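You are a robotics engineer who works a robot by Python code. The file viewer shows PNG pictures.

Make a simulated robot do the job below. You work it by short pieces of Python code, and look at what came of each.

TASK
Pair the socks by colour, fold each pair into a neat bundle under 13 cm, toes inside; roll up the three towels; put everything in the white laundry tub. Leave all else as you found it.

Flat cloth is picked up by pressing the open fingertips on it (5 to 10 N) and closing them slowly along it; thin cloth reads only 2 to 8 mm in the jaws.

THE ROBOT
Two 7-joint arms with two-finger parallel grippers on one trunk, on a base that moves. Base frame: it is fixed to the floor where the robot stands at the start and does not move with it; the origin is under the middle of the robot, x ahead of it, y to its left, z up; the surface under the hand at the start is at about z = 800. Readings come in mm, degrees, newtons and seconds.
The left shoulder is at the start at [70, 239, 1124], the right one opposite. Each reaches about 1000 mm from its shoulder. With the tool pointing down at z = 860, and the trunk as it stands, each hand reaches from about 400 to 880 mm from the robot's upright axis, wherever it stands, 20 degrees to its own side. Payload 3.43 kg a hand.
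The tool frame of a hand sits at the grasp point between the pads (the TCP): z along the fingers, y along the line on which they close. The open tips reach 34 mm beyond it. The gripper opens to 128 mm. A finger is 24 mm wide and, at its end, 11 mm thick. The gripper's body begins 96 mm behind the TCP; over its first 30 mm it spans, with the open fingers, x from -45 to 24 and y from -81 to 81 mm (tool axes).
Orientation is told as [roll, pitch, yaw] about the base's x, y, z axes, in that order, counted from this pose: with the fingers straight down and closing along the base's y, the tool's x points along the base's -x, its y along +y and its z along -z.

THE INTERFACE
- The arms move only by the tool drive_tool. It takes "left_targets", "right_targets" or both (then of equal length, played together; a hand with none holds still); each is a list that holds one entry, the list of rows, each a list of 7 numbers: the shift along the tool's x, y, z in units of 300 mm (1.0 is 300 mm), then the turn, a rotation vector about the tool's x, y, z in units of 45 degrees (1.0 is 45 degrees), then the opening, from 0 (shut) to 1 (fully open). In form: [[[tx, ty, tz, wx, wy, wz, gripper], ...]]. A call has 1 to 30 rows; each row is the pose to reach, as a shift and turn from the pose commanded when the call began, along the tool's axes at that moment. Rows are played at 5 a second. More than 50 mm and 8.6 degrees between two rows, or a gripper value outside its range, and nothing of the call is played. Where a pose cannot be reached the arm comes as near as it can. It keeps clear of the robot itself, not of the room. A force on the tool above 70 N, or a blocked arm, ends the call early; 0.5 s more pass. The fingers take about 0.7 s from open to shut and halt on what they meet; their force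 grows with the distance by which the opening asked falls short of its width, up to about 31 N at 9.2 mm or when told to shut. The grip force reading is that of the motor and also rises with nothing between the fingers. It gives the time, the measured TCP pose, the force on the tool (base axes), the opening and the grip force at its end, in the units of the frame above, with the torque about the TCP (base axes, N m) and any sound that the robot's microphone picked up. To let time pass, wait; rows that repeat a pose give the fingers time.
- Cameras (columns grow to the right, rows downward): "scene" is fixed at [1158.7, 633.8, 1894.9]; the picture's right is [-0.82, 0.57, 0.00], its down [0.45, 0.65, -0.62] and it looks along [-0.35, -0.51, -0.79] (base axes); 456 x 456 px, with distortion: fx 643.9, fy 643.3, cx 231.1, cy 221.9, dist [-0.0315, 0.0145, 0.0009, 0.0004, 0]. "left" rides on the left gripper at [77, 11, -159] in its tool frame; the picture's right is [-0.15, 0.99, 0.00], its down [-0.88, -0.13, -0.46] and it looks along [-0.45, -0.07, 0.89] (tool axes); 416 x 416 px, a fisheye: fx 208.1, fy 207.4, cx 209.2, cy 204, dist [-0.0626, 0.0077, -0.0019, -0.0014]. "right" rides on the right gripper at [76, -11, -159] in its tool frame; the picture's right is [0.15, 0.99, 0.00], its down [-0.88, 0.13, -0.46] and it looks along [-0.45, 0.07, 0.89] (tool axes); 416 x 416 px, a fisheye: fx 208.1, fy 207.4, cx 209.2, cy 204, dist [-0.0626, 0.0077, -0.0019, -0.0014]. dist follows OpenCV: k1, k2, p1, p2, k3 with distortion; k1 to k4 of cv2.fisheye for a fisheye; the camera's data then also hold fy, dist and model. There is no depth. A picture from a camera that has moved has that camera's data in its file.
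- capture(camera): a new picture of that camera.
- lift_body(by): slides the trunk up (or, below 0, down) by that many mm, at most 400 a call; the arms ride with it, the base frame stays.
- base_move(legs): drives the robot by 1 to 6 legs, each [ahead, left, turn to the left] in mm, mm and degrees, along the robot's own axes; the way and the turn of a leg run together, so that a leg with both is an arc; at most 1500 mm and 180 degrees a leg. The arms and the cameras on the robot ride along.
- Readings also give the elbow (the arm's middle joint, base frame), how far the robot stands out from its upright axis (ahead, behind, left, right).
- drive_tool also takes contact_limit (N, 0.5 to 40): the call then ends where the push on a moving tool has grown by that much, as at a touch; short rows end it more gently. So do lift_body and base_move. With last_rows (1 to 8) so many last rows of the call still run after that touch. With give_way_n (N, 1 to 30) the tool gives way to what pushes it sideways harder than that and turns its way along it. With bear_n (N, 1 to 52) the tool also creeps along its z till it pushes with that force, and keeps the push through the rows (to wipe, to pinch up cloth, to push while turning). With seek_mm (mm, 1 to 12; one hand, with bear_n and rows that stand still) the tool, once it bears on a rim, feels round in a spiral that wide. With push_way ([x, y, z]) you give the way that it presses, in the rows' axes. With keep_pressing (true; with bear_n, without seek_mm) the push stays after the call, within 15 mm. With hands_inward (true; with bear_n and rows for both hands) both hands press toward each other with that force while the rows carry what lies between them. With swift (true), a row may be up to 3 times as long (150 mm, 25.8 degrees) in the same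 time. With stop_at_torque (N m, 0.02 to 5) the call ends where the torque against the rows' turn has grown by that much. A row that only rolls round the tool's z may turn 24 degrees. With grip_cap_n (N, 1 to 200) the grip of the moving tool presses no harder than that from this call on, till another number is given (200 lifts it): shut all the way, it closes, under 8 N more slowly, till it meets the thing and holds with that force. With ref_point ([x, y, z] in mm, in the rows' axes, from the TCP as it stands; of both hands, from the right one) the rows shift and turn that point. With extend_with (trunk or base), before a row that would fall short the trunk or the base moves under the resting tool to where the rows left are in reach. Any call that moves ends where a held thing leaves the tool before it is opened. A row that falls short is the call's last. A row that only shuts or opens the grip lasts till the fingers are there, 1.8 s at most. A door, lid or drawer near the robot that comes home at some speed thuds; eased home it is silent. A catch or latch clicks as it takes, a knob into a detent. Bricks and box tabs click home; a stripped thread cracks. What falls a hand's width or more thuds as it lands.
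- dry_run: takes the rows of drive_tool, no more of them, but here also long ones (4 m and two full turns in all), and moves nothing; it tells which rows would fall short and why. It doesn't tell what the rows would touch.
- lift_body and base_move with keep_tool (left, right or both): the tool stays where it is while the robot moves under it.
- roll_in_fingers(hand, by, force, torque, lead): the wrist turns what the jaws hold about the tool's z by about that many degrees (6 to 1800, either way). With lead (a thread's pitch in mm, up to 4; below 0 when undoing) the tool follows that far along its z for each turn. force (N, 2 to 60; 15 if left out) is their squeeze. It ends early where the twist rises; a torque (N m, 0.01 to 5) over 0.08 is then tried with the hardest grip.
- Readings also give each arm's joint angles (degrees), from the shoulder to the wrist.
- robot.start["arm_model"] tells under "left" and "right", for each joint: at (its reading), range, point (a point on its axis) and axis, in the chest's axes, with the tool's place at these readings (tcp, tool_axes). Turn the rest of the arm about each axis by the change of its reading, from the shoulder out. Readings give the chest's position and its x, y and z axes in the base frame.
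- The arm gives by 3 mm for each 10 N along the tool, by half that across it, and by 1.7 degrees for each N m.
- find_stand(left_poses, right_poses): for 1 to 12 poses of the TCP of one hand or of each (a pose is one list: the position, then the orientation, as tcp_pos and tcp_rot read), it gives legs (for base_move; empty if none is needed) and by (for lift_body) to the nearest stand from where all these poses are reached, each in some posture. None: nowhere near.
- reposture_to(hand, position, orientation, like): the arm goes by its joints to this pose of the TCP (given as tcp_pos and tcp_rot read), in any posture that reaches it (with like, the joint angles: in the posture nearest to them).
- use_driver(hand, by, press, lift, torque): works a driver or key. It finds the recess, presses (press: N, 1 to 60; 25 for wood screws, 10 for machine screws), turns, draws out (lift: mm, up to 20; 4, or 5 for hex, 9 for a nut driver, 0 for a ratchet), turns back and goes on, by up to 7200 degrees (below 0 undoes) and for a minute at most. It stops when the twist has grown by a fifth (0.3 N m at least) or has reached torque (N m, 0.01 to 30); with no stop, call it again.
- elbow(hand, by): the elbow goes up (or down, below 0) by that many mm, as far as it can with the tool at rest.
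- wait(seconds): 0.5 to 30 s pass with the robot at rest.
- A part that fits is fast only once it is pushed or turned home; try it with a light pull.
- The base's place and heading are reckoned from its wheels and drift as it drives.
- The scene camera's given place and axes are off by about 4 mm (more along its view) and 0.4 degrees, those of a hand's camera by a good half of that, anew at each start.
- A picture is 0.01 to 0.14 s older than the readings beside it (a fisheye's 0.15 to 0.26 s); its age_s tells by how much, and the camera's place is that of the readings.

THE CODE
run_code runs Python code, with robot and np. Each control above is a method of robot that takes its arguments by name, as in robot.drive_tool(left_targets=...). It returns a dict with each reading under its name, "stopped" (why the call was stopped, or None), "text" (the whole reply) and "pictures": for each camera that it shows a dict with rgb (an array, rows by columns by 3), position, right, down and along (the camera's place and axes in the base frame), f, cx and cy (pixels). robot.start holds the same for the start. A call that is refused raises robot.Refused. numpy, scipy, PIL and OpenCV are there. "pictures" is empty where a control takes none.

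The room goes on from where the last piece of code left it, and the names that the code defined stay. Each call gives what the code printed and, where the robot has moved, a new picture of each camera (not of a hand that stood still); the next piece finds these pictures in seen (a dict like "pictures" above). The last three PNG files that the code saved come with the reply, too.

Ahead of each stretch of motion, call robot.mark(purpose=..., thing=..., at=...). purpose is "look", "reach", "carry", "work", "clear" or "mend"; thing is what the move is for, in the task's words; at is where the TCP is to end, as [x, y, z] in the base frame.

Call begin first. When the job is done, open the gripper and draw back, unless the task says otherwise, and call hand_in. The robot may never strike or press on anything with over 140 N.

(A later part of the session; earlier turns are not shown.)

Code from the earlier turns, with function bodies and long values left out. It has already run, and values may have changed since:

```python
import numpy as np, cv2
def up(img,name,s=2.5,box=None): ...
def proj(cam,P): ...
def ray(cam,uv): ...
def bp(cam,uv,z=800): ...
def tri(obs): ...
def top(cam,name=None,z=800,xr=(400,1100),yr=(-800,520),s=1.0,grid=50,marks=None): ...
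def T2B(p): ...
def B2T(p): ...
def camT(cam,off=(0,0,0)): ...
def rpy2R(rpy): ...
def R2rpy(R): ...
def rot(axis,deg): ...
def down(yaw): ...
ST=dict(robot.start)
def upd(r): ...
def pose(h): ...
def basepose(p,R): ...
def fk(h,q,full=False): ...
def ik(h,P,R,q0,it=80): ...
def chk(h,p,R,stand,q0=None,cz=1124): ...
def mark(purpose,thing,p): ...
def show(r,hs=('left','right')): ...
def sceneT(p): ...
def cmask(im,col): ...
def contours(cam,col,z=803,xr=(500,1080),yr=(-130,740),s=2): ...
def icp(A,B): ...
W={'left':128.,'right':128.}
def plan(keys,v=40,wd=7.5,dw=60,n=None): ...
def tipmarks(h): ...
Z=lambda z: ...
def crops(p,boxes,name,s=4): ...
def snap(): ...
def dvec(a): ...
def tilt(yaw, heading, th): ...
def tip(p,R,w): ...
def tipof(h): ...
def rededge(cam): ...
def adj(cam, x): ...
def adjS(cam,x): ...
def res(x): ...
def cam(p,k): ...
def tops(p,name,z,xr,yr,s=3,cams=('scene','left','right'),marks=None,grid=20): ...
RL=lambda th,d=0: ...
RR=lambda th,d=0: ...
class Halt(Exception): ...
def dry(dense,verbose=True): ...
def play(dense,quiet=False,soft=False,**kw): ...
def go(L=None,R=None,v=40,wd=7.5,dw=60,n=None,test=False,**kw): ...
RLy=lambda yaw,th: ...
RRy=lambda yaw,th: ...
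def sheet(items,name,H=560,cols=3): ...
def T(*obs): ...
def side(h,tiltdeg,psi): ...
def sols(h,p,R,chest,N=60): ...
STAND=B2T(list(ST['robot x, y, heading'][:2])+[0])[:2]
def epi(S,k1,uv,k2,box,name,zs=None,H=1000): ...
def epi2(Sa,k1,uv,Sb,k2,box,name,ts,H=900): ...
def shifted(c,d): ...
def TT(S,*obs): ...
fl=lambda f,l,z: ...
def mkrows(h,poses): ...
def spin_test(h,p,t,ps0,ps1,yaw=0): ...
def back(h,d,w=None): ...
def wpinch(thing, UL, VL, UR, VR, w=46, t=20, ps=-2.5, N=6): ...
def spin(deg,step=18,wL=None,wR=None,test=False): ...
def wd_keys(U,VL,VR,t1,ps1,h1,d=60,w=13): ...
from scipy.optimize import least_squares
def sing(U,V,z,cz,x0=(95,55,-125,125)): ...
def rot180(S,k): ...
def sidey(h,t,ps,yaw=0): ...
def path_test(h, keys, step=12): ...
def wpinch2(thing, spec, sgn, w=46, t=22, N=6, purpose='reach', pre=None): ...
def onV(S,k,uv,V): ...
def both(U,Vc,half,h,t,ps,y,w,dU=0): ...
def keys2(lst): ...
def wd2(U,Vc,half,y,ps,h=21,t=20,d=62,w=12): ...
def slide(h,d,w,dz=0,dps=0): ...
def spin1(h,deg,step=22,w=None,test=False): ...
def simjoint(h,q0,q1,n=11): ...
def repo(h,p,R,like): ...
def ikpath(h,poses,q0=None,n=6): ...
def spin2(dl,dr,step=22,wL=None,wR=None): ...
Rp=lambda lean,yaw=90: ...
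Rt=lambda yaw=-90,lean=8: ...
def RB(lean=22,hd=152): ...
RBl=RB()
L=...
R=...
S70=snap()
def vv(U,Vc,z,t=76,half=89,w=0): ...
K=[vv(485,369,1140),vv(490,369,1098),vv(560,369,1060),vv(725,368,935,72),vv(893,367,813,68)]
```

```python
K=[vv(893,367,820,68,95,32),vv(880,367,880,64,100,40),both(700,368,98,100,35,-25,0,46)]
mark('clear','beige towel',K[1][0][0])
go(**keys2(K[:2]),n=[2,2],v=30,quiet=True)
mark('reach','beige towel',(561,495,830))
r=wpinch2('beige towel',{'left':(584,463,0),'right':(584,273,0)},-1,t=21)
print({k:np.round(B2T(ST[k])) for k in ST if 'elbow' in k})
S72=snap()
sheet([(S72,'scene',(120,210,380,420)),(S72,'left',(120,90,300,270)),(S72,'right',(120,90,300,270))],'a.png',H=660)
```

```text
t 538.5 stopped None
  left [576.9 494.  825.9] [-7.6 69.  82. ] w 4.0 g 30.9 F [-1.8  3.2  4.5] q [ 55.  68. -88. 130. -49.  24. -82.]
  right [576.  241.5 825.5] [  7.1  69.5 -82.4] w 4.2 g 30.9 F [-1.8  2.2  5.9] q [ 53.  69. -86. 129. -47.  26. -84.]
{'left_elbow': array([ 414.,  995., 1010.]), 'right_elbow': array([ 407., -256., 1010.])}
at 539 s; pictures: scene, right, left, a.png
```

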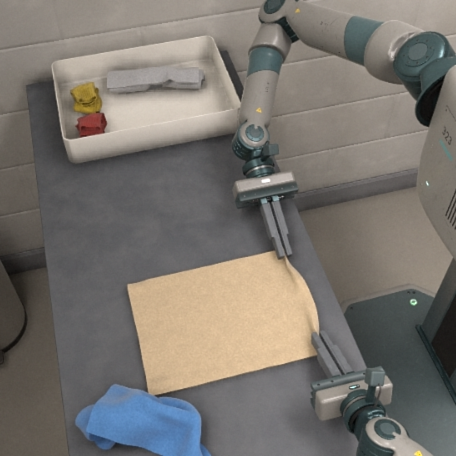

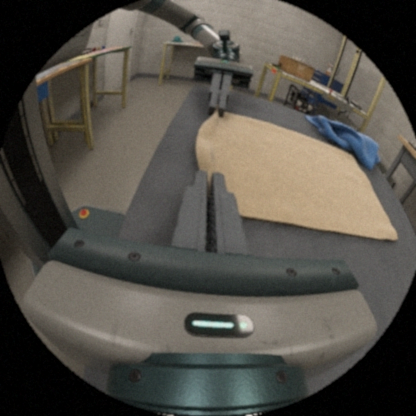

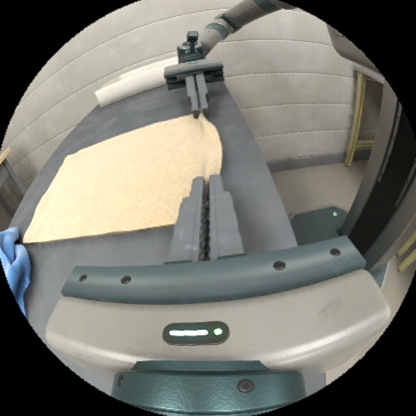

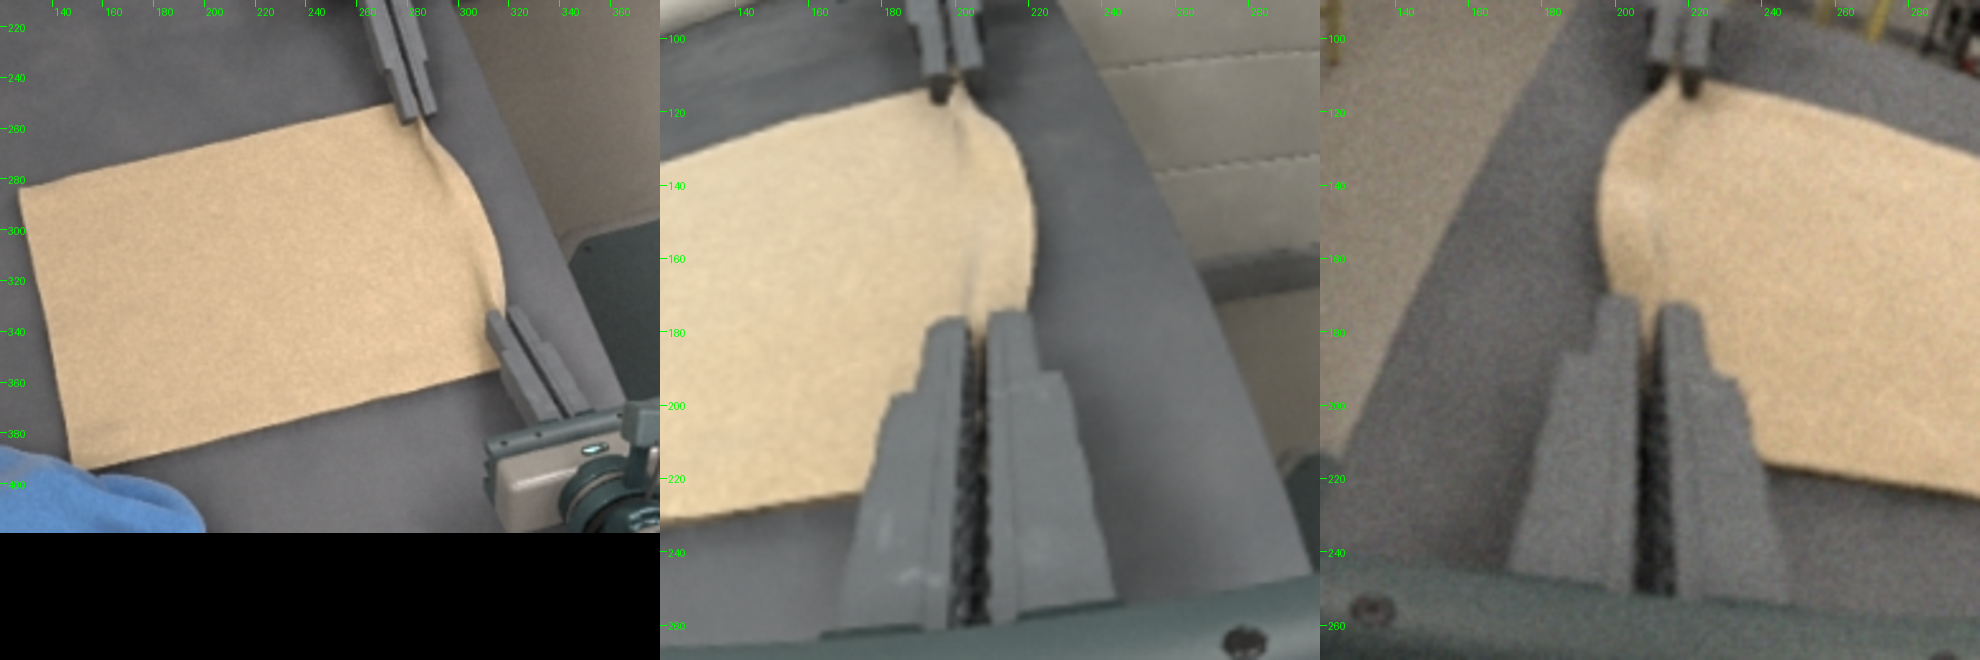

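```python
def elb(): print({k:np.round(B2T(ST[k])) for k in ST if 'elbow' in k})
K=[both(612,368,96,58,15,8,0,0),both(672,368,98,104,8,40,0,0)]
mark('work','beige towel',K[-1][0][0])
r=go(**keys2(K),v=26,wd=8.2); elb()
assert B2T(ST['right_elbow'])[2]>975
r=spin(260,step=19)
S73=snap()
sheet([(S73,'scene',(130,170,370,410)),(S73,'left',(100,70,320,290)),(S73,'right',(100,70,320,290))],'a.png',H=660)
tops(S73,'b.png',803,(560,920),(180,560),s=1.7,grid=20,cams=('scene',))
```

```text
t 541.4 stopped None
  left [672.8 499.3 906.2] [ 77.1  49.1 169.9] w 4.0 g 31.1 F [-1.6  1.6 -0.1] q [ 61.  64. -82. 116. -19.  36. -57.]
  right [673.  236.1 905. ] [ -77.    49.6 -170.1] w 4.0 g 31.8 F [-1.7  3.1 -1.4] q [ 60.  64. -82. 116. -19.  37. -58.]
{'left_elbow': array([ 452.,  979., 1017.]), 'right_elbow': array([ 447., -240., 1018.])}
t 544.9 stopped None
  left [673.3 499.5 906.6] [-80.6  30.1   4.7] w 3.6 g 31.3 F [-1.3  0.9 -0.6] q [ 101.   56. -137.  116.   28.   38.  158.]
  right [673.1 236.1 905.4] [80.2 29.6 -5.1] w 4.0 g 31.7 F [-1.8  2.9 -1.8] q [ 101.   57. -137.  116.   27.   38.  159.]
{'left_elbow': array([ 515.,  952., 1147.]), 'right_elbow': array([ 510., -216., 1145.])}
at 545 s; pictures: scene, right, left, a.png, b.png
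```

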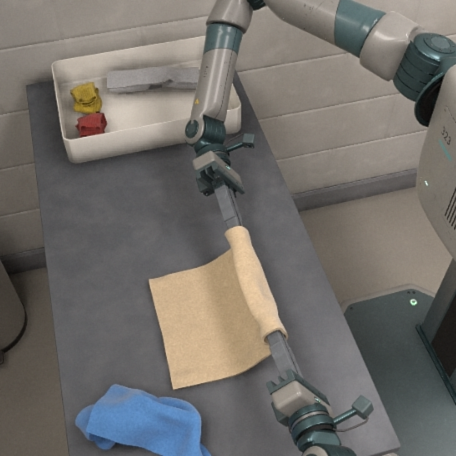

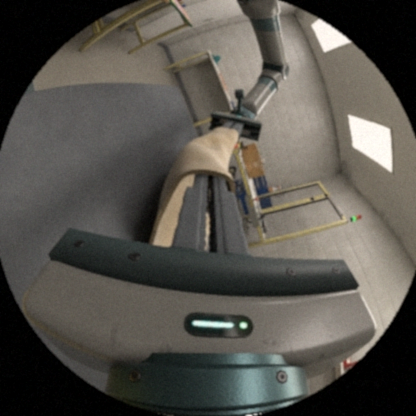

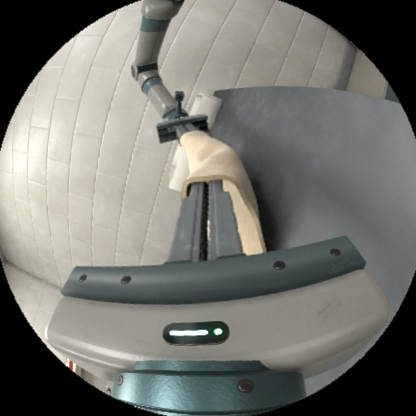

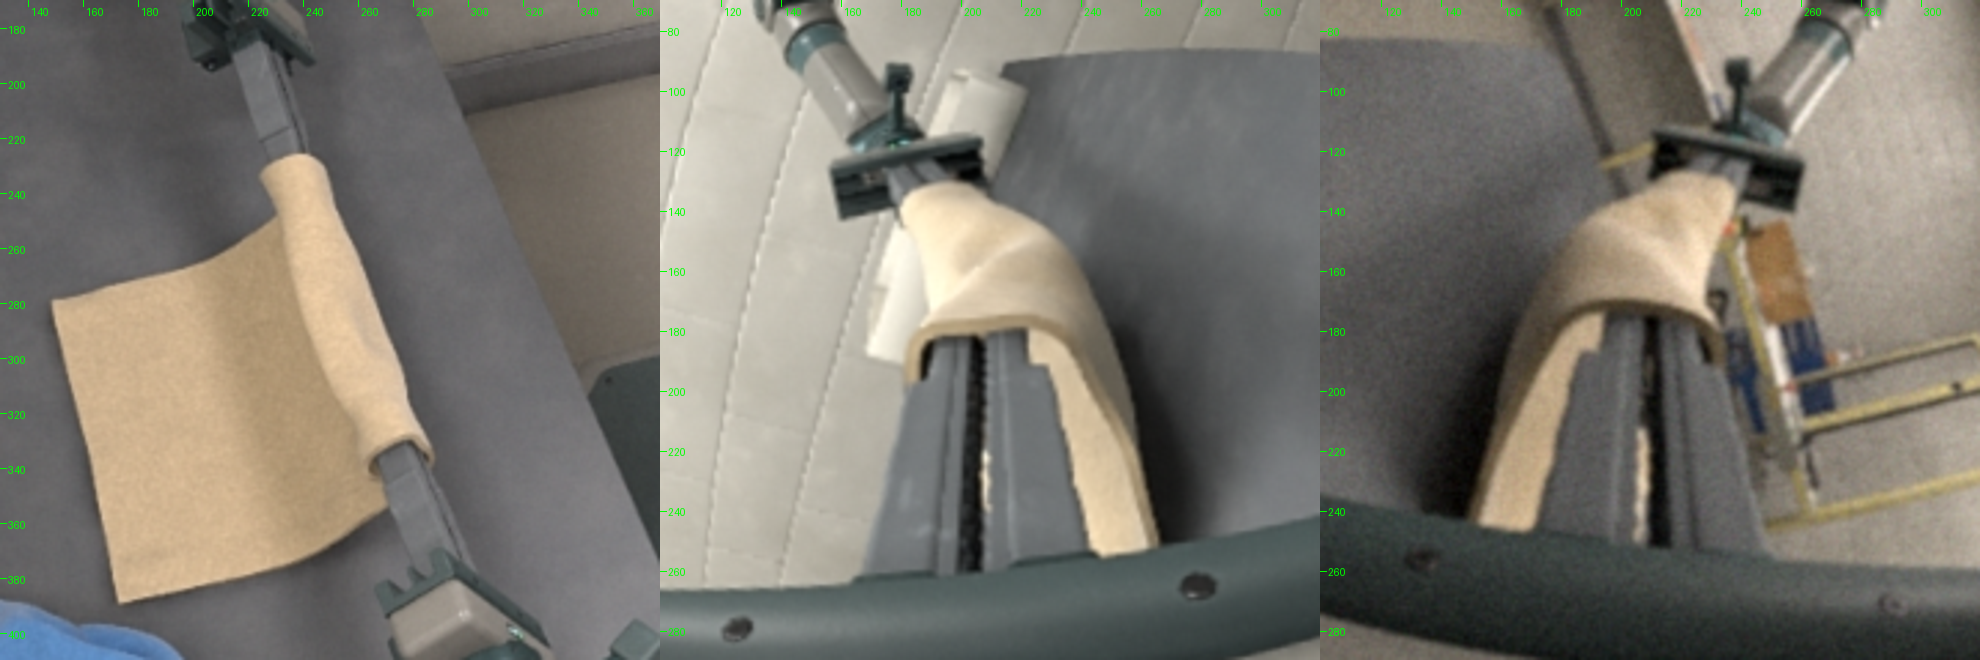

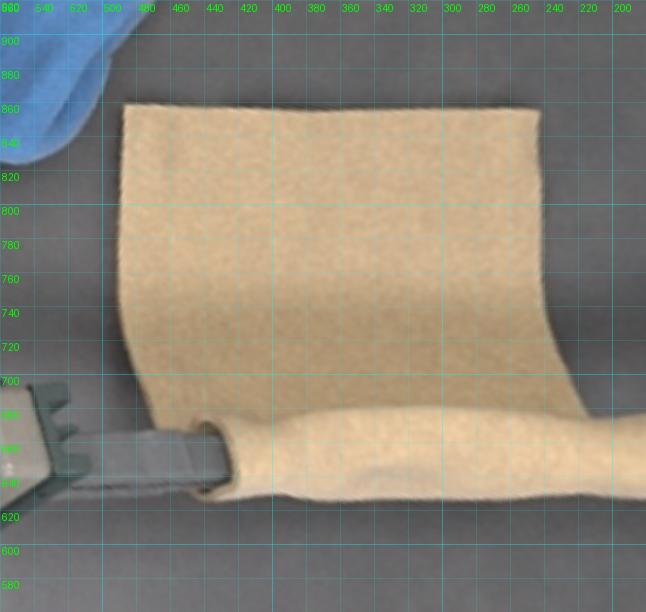

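```python
def finish_keys(U,Vc,half,y1,y2,ps=443,U0=None):
    U0=U+15 if U0 is None else U0
    return [both(U0,Vc,half-1,80,16,318,y1*0.55,0),both(U+5,Vc,half-3,55,21,350,y1,0),both(U,Vc,half-5,32,28,395,(y1+y2)/2,0),both(U,Vc,half-5,27,29,ps,y2,0)]
def short_test(K,**kw):
    d=plan({'left':[a for a,b in K],'right':[b for a,b in K]},kw.get('v',20),8.2,60,None)
    N=len(d['left']); idx=np.unique(np.linspace(0,N-1,min(N,30)).round().astype(int))
    t=robot.dry_run(**{h+'_targets':[mkrows(h,[d[h][i] for i in idx])] for h in d})['text']
    return N,' | '.join(l[:130] for l in t.split('\n'))
for U in(610,635,660):
    for y1,y2 in[(16,15),(20,16),(24,18),(24,22)]:
        print(U,y1,y2,*short_test(finish_keys(U,368,98,y1,y2)))
```

```text
610 16 15 19 left hand would fall short: row 13, 14, 15, 16, 17, 18, 19 (row 13: joint 6, 7 at its end (1 is at the shoulder); short by 0.0 mm  | right hand would fall short: row 13, 14, 15, 16, 17, 18, 19 (row 13: joint 6, 7 at its end (1 is at the shoulder); short by 0.0 mm
610 20 16 19 right hand would fall short: row 13, 14, 15, 16, 17, 18, 19 (row 13: joint 6, 7 at its end (1 is at the shoulder); short by 0.0 mm
610 24 18 19 left hand would fall short: row 14, 15, 16, 17, 18, 19 (row 14: joint 4, 6, 7 at its end (1 is at the shoulder); short by 1.0 mm a | right hand would fall short: row 14, 15, 16, 17, 18, 19 (row 14: joint 4, 6, 7 at its end (1 is at the shoulder); short by 0.0 mm 
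610 24 22 19 right hand would fall short: row 14, 15, 16, 17, 18, 19 (row 14: joint 4, 6, 7 at its end (1 is at the shoulder); short by 0.0 mm 
635 16 15 19 left hand would fall short: row 14, 15, 16, 17, 18, 19 (row 14: joint 6, 7 at its end (1 is at the shoulder); short by 1.0 mm and  | right hand would fall short: row 14, 15, 16, 17, 18, 19 (row 14: joint 6, 7 at its end (1 is at the shoulder); short by 1.0 mm and
635 20 16 19 every row is in reach
635 24 18 19 right hand would fall short: row 14, 15, 16, 17, 18, 19 (row 14: joint 6, 7 at its end (1 is at the shoulder); short by 0.0 mm and
635 24 22 19 left hand would fall short: row 14, 15, 16, 17, 18, 19 (row 14: joint 6, 7 at its end (1 is at the shoulder); short by 2.0 mm and 
660 16 15 19 every row is in reach
660 20 16 19 every row is in reach
660 24 18 19 every row is in reach
660 24 22 19 every row is in reach
at 545 s; pictures: scene
```

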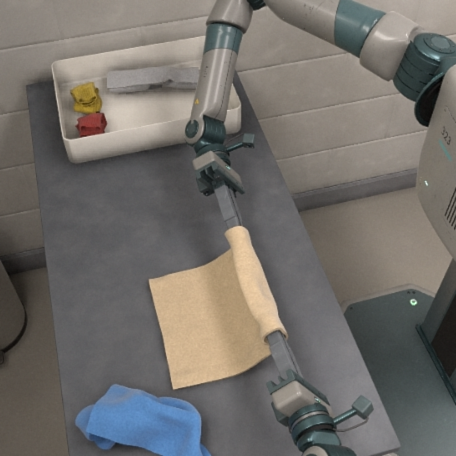

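```python
CH=B2T(ST['chest position'])
def solve_q(U,V,z,q3,q5,q6,q7=165):
    def mk(x): return np.array([x[0],x[1],q3,x[2],q5,q6,q7])
    def f(x):
        p,R=fk('left',mk(x)); return p+34*R[:,2]+CH-np.array([U,V,z])
    r=least_squares(f,[100,55,125]); q=mk(r.x); p,R,pts,axs=fk('left',q,True); d=R[:,2]
    t=np.degrees(np.arcsin(-d[2])); y=np.degrees(np.arctan2(d[0],-d[1]))
    M=sidey('left',t,0,y).T@R; ps=-np.degrees(np.arctan2(M[1,0],M[0,0]))%360
    if ps<200: ps+=360
    return np.round(q),round(t),round(y),round(ps),np.round(pts[3]+CH)
for U in(640,670):
  for q3 in(-142,-132):
    for z,q5,q6 in[(890,30,24),(870,50,16),(860,80,12),(850,110,12),(838,135,11),(827,158,10)]:
        print(U,z,*solve_q(U,464,z,q3,q5,q6))
    print()
```

```text
640 890 [ 107.   58. -142.  126.   30.   24.  165.] 17 4 309 [ 496.  963. 1168.]
640 870 [ 105.   59. -142.  130.   50.   16.  165.] 19 11 329 [ 490.  968. 1156.]
640 860 [ 104.   60. -142.  134.   80.   12.  165.] 21 15 358 [ 488.  970. 1152.]
640 850 [ 103.   59. -142.  136.  110.   12.  165.] 24 18 387 [ 491.  968. 1150.]
640 838 [ 104.   58. -142.  137.  135.   11.  165.] 28 19 410 [ 500.  961. 1156.]
640 827 [ 105.   56. -142.  136.  158.   10.  165.] 32 18 431 [ 511.  952. 1165.]

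640 890 [  96.   63. -132.  126.   30.   24.  165.] 11 7 311 [ 475.  979. 1123.]
640 870 [  94.   64. -132.  130.   50.   16.  165.] 14 13 332 [ 468.  983. 1114.]
640 860 [  93.   64. -132.  134.   80.   12.  165.] 17 18 362 [ 465.  985. 1111.]
640 850 [  92.   64. -132.  136.  110.   12.  165.] 19 21 391 [ 468.  983. 1108.]
640 838 [  93.   63. -132.  137.  135.   11.  165.] 23 21 414 [ 475.  980. 1112.]
640 827 [  94.   61. -132.  136.  158.   10.  165.] 27 20 436 [ 483.  974. 1117.]

670 890 [ 109.   55. -142.  123.   30.   24.  165.] 19 5 305 [ 510.  951. 1180.]
670 870 [ 106.   57. -142.  127.   50.   16.  165.] 21 12 325 [ 505.  957. 1168.]
670 860 [ 106.   57. -142.  130.   80.   12.  165.] 23 16 354 [ 503.  958. 1164.]
670 850 [ 105.   57. -142.  133.  110.   12.  165.] 25 20 383 [ 506.  956. 1162.]
670 838 [ 106.   55. -142.  133.  135.   11.  165.] 29 21 406 [ 515.  949. 1167.]
670 827 [ 107.   53. -142.  133.  158.   10.  165.] 34 20 427 [ 525.  940. 1176.]

670 890 [  98.   60. -132.  123.   30.   24.  165.] 13 8 308 [ 490.  970. 1132.]
670 870 [  96.   61. -132.  127.   50.   16.  165.] 15 14 329 [ 483.  974. 1122.]
670 860 [  95.   62. -132.  130.   80.   12.  165.] 18 19 358 [ 481.  976. 1119.]
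670 850 [  94.   61. -132.  133.  110.   12.  165.] 20 22 388 [ 483.  974. 1116.]
670 838 [  95.   60. -132.  133.  135.   11.  165.] 24 23 411 [ 490.  970. 1120.]
670 827 [  96.   59. -132.  133.  158.   10.  165.] 28 22 432 [ 498.  965. 1125.]
at 545 s; pictures: none, as the robot has not moved
```

```python
def fin(U,Vc,half,U0,hend=27):
    T_=[(88,14,314,5,0.15),(72,16,336,12,0.35),(58,19,365,16,0.55),(47,22,394,19,0.75),(38,25,418,20,0.9),(hend,29,440,19,1)]
    return [both(U0+(U-U0)*f,Vc,half-5*f,h,t,ps,y,0) for h,t,ps,y,f in T_]
K=fin(642,368,98,673)
print(short_test(K))
def wind_on(K):
    r=go(**keys2(K[:4]),v=20,wd=8.3); elb()
    ok=all(ST[h+'_joint angles'][5]>0 and ST[h+'_joint angles'][4]>85 for h in('left','right'))
    if ok: r=go(**keys2(K[4:]),v=20,wd=8.3); elb()
    return ok
mark('work','beige towel',K[-1][0][0])
print(wind_on(K))
S74=snap()
sheet([(S74,'scene',(130,170,370,410)),(S74,'left',(60,40,360,340)),(S74,'right',(60,40,360,340))],'a.png',H=660)
tops(S74,'b.png',810,(560,920),(180,560),s=1.7,grid=20,cams=('scene',),marks=tipmarks('left')+tipmarks('right'))
```

```text
(19, 'right hand would fall short: row 11 (row 11: joint 3, 7 at its end (1 is at the shoulder); short by 3.0 mm and 8.0 degrees; anothe')
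13 rows; right hand would fall short: row 11, 12 (row 11: joint 3, 7 at its end (1 is at the shoulder); short by 3.0 mm and 8.0 degrees; another posture of the arm reaches the last pose; with extend_with the robot looks for a place from which the rows are in reach)
Traceback (most recent call last):
  File "code174", line 12, in <module>
    print(wind_on(K))
          ~~~~~~~^^^
  File "code174", line 7, in wind_on
    r=go(**keys2(K[:4]),v=20,wd=8.3); elb()
  File "code44", line 30, in go
    if not dry(d,False): raise Halt('dry run')
                         ^^^^^^^^^^^^^^^^^^^^^
Halt: dry run
at 545 s; pictures: scene
```

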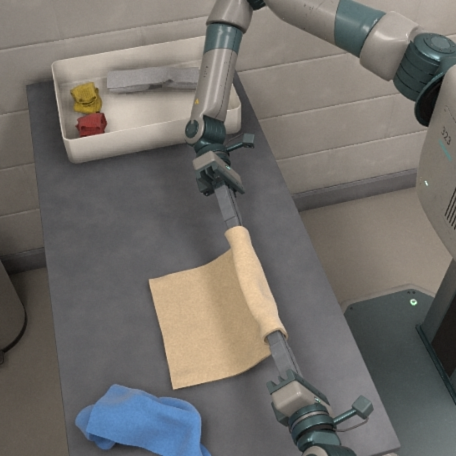

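```python
def fin(U,Vc,half,U0,hend=27,dy=2):
    T_=[(88,14,314,5,0.15),(72,16,336,12+dy*.5,0.35),(58,19,365,16+dy,0.55),(47,22,394,19+dy,0.75),(38,25,418,20+dy*.7,0.9),(hend,29,440,19,1)]
    return [both(U0+(U-U0)*f,Vc,half-5*f,h,t,ps,y,0) for h,t,ps,y,f in T_]
K=fin(642,368,98,673)
s_=short_test(K); print(s_)
if 'every' in s_[1]:
    print(wind_on(K))
    S74=snap()
    sheet([(S74,'scene',(130,170,370,410)),(S74,'left',(60,40,360,340)),(S74,'right',(60,40,360,340))],'a.png',H=660)
    tops(S74,'b.png',810,(560,920),(180,560),s=1.7,grid=20,cams=('scene',),marks=tipmarks('left')+tipmarks('right'))
```

```text
(19, 'every row is in reach')
t 548.1 stopped None
  left [638.  491.7 859.5] [ 53.7  50.4 171.6] w 3.4 g 31.1 F [-2.   1.2  0. ] q [  94.   63. -131.  136.  131.   10.  149.]
  right [638.1 244.1 859.5] [ -54.3   50.3 -172. ] w 4.0 g 30.6 F [-1.   3.7 -1. ] q [  94.   64. -131.  136.  126.   10.  154.]
{'left_elbow': array([ 474.,  980., 1113.]), 'right_elbow': array([ 468., -243., 1112.])}
t 550.0 stopped None
  left [632.5 489.5 843.7] [  60.7    8.6 -166.1] w 3.4 g 30.7 F [-1.7  1.   1.2] q [  98.   60. -134.  137.  162.    9.  167.]
  right [632.1 246.8 843.9] [-60.7   8.7 166.2] w 4.0 g 30.9 F [-1.1  1.4 -1.2] q [  99.   60. -136.  136.  159.    9.  169.]
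{'left_elbow': array([ 493.,  969., 1130.]), 'right_elbow': array([ 489., -231., 1133.])}
True
at 550 s; pictures: scene, right, left, a.png, b.png
```

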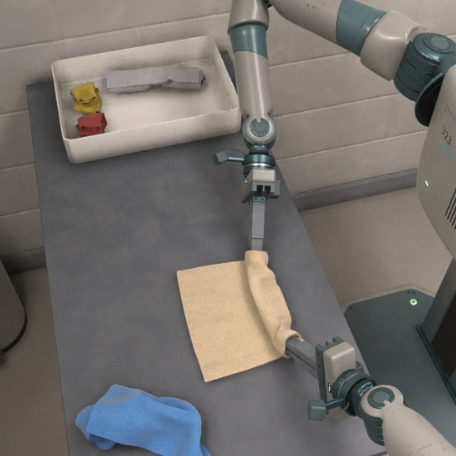

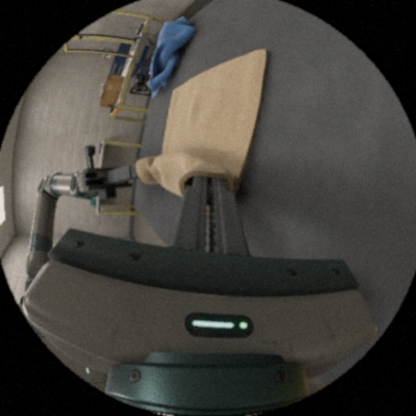

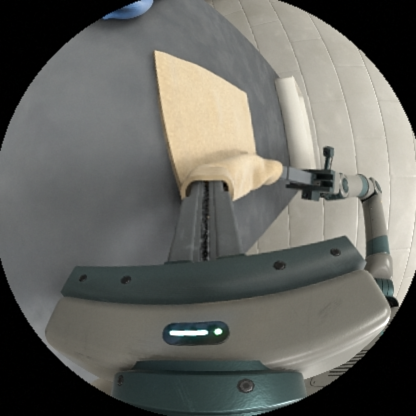

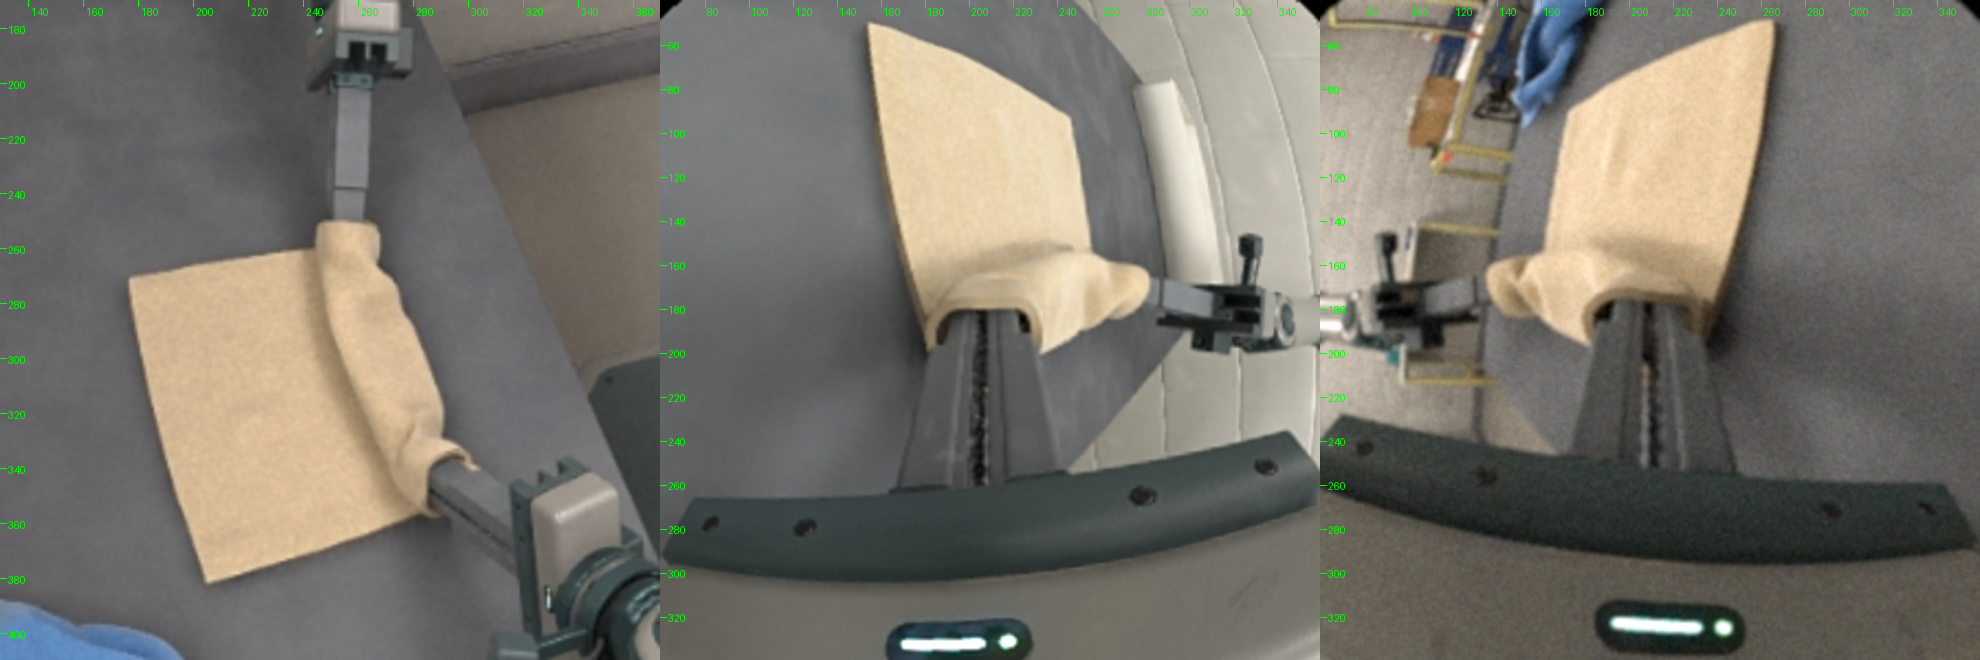

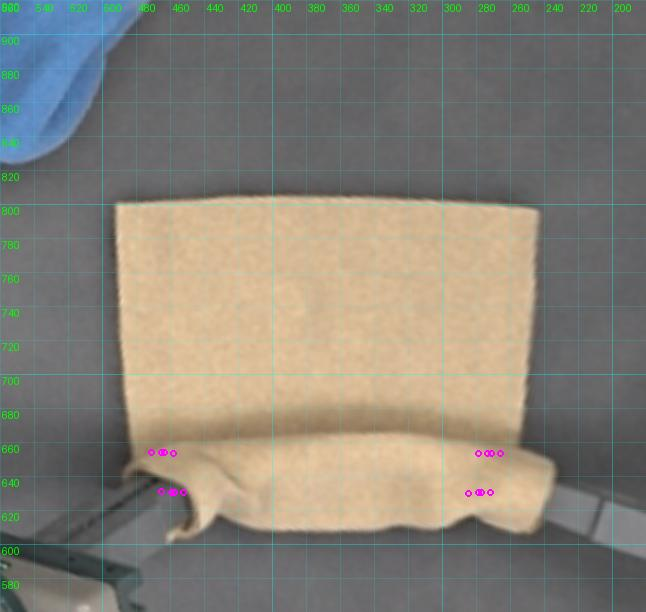

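```python
def out_and_back(h,thing,U,Vend,w=12.5,d=52):
    s=1 if h=='left' else -1
    K=[slide(h,0,w,1),slide(h,d,w,-1,-4)]
    p=K[-1][0]+34*K[-1][1][:,2]
    K.append(tip((p[0]+4,p[1]+s*12,885),sidey(h,25,420,18),30))
    mark('clear',thing,K[1][0])
    go(**{h[0].upper():K},n=[2,4,3],v=22,wd=8.2)
    pB,RB_,_=tip((U,Vend+s*10,885),side(h,20,0),14)
    qB=chk(h,np.round(pB),RB_,STAND,[70,66,-100,128,-25,25,-100])
    return pB,RB_,qB
pB,RB_,qB=out_and_back('right','beige towel',638,245)
simjoint('right',ST['right_joint angles'],qB)
S75=snap()
sheet([(S75,'scene',(130,170,370,410)),(S75,'left',(120,60,320,260)),(S75,'right',(100,60,320,280))],'a.png',H=660)
```

```text
t 552.7 stopped None
  right [618.1 181.2 899.1] [-61.3  26.9 175.4] w 29.6 g 0.0 F [-1.4  1.3 -1.4] q [ 113.   75. -142.  138.  148.   -7.  160.]
right [638. 203. 897.] [  79.   70. -102.  121.  -26.   34.  -91.] 0.1 0.0 elbow [ 425. -258. 1084.]
0.0 tip [628. 210. 885.] minz 852 elb [ 385. -279. 1144.]
0.1 tip [661. 202. 883.] minz 865 elb [ 391. -277. 1140.]
0.2 tip [691. 198. 893.] minz 867 elb [ 397. -275. 1135.]
0.3 tip [713. 200. 911.] minz 864 elb [ 402. -274. 1129.]
0.4 tip [724. 207. 931.] minz 878 elb [ 407. -272. 1123.]
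0.5 tip [723. 217. 949.] minz 884 elb [ 412. -270. 1116.]
0.6 tip [712. 228. 960.] minz 883 elb [ 416. -268. 1109.]
0.7 tip [694. 238. 959.] minz 887 elb [ 420. -267. 1101.]
0.8 tip [673. 244. 944.] minz 872 elb [ 424. -265. 1093.]
0.9 tip [654. 243. 916.] minz 860 elb [ 427. -263. 1085.]
1.0 tip [642. 232. 877.] minz 866 elb [ 429. -261. 1076.]
at 553 s; pictures: scene, right, a.png
```

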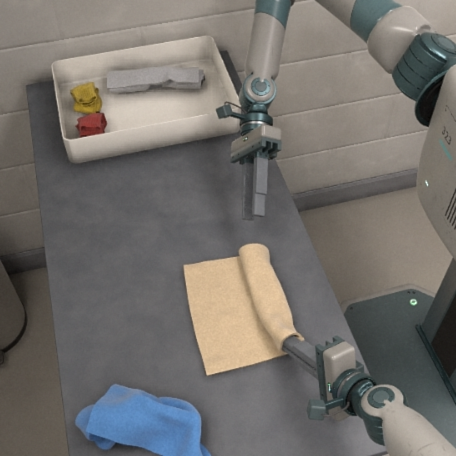

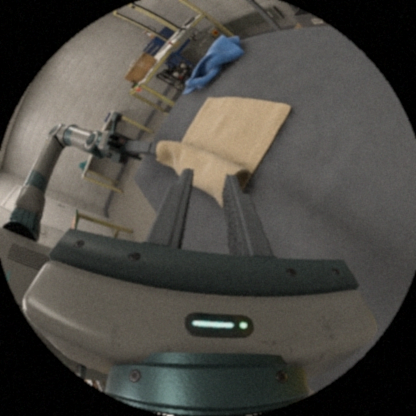

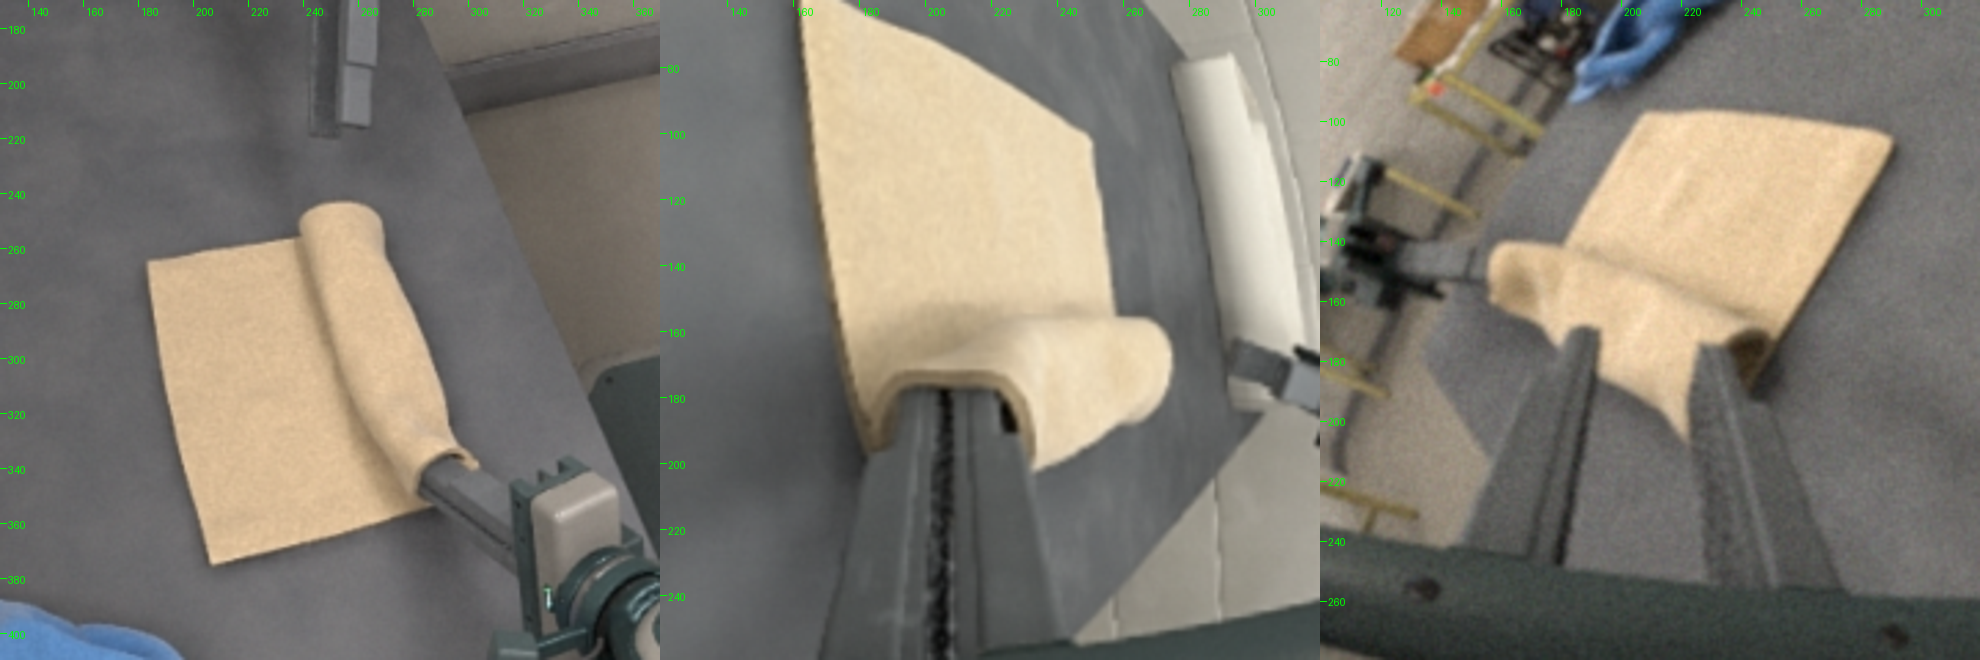

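```python
S76=snap()
print(tipof('left'),tipof('right'),W, pB, qB)
```

```text
[642.03363701 461.11541088 827.19693656] [627.8623041  210.33364346 884.53908762] {'left': 0.0, 'right': 30.0} [638.         203.05045089 896.62868487] [  78.71116452   70.1742855  -102.14369974  121.41271658  -26.1845113
   34.23773119  -91.04418074]
at 553 s; pictures: none, as the robot has not moved
```

```python
sheet([(S76,'scene',(0,0,456,456)),(S76,'left',(0,0,416,416)),(S76,'right',(0,0,416,416))],'a.png',H=620)
tops(S76,'b.png',830,(540,860),(160,540),s=1.6)
```

```text
at 553 s; pictures: a.png, b.png
```

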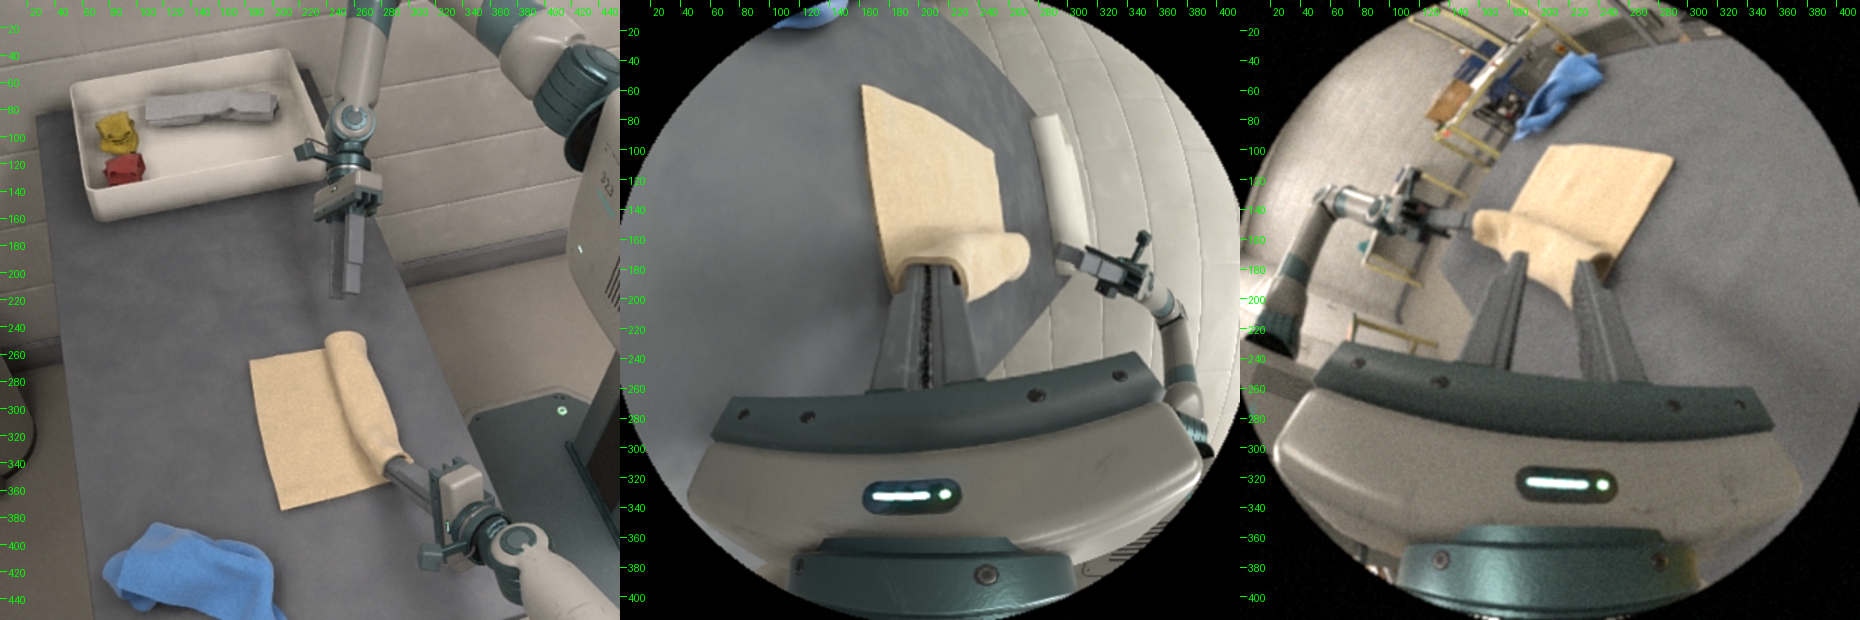

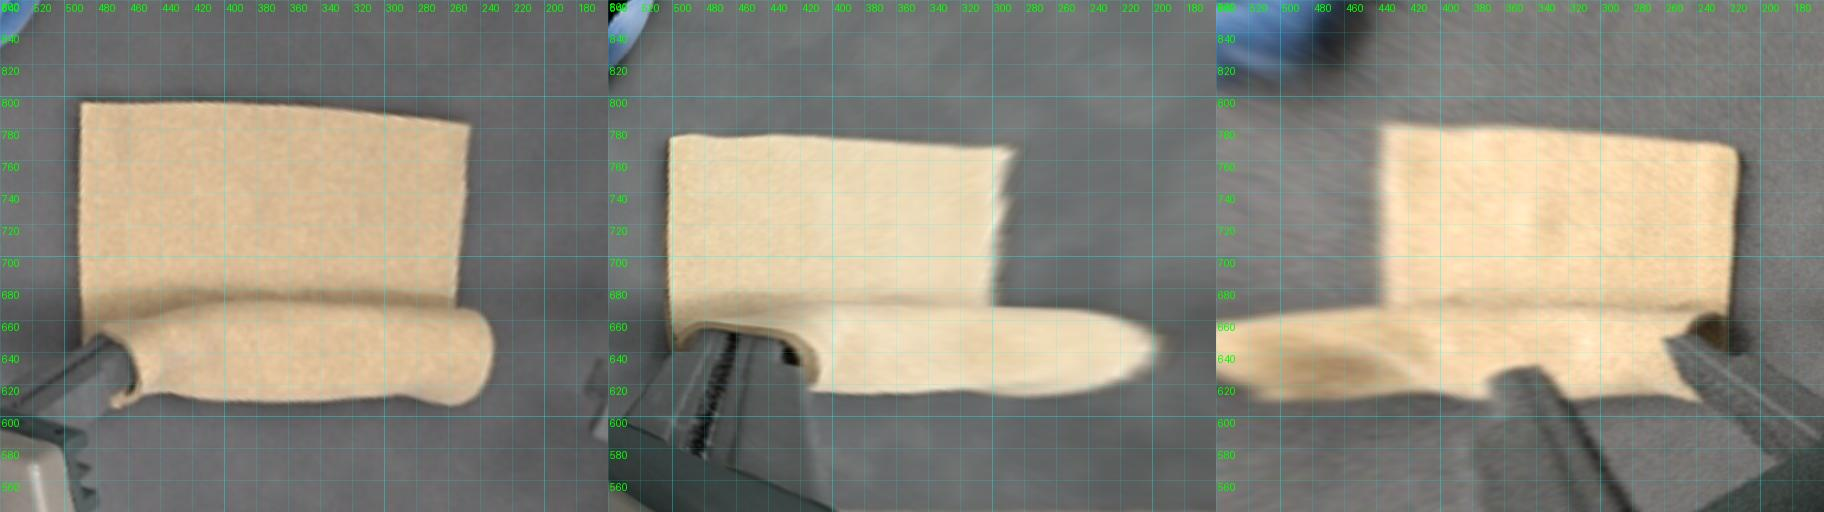

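```python
mark('reach','beige towel',pB)
r=repo('right',pB,RB_,qB)
S77=snap()
sheet([(S77,'scene',(130,170,400,440)),(S77,'left',(100,40,340,280)),(S77,'right',(90,60,330,300))],'a.png',H=620)
tops(S77,'b.png',830,(540,860),(160,540),s=1.6)
```

```text
t 559.1 stopped None
  right [638.  202.7 896.6] [ -0.7  69.9 -90.6] w 29.6 g 0.0 F [-1.   1.  -0.5] q [ 75.  71. -96. 123. -30.  35. -86.]
{'left_elbow': array([ 494.,  968., 1131.]), 'right_elbow': array([ 421., -263., 1073.])}
at 559 s; pictures: scene, right, a.png, b.png
```

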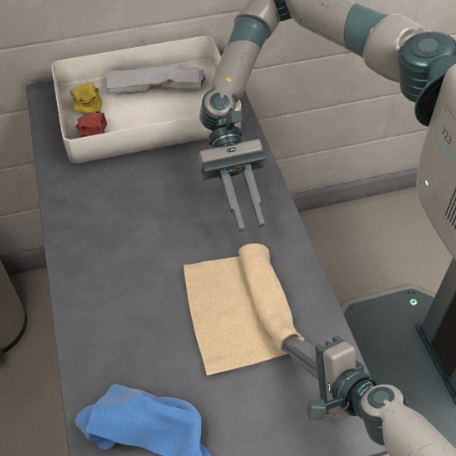

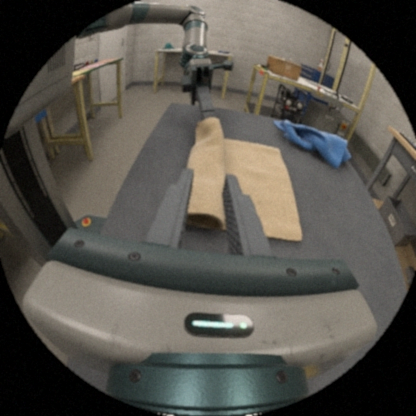

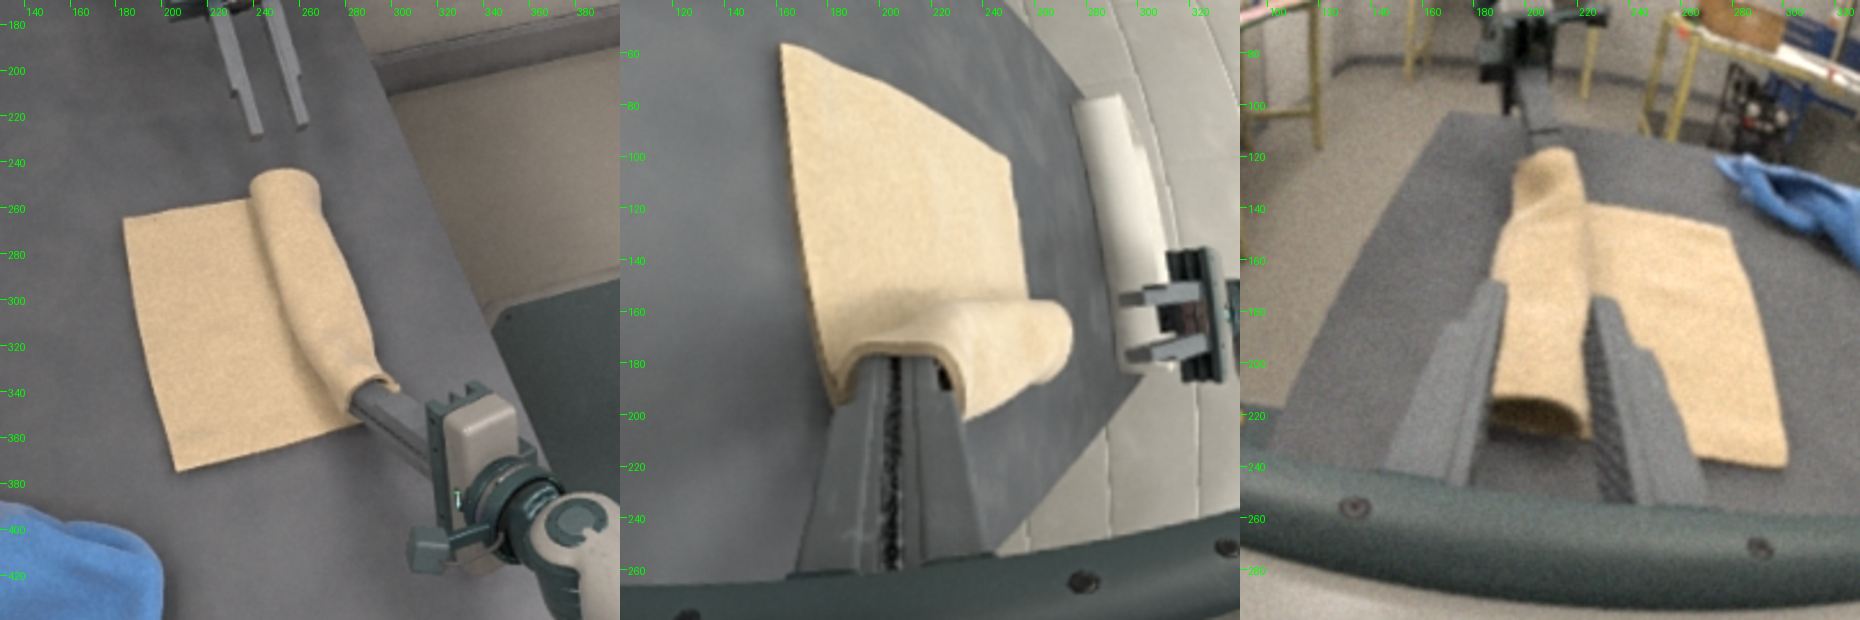

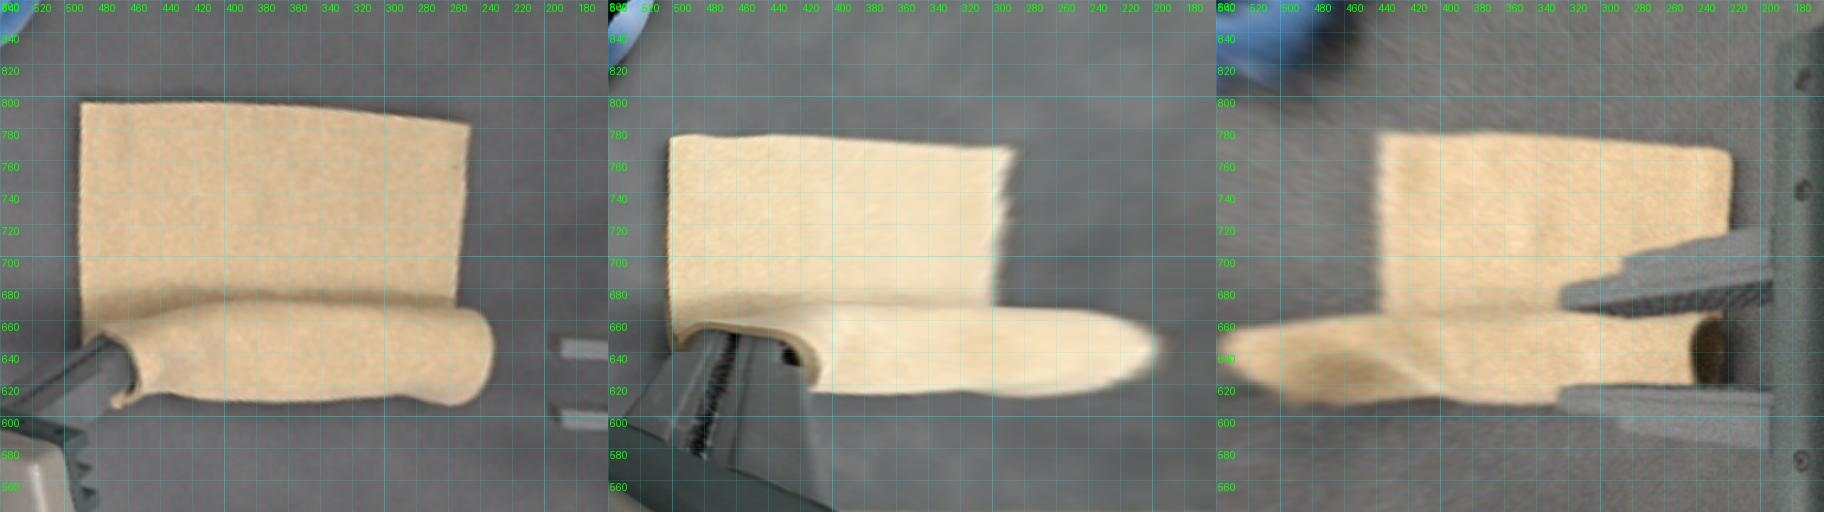

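```python
Rr=side('right',20,0)
K=[tip((638,262,858),Rr,82),tip((638,270,817),Rr,82),tip((638,270,817),Rr,20)]
mark('reach','beige towel',K[-1][0])
go(R=K,n=[3,3,5],v=25,quiet=True)
r=go(R=[(None,None,0)],n=[1])
S78=snap()
sheet([(S78,'scene',(130,170,400,440)),(S78,'left',(100,40,340,280)),(S78,'right',(90,60,330,300))],'a.png',H=620)
```

```text
t 564.0 stopped None
  right [638.4 238.2 828.7] [  0.7  70.3 -89.6] w 10.6 g 29.5 F [-1.4  1.5 -0.2] q [ 67.  64. -98. 120. -30.  28. -94.]
at 564 s; pictures: scene, right, a.png
```

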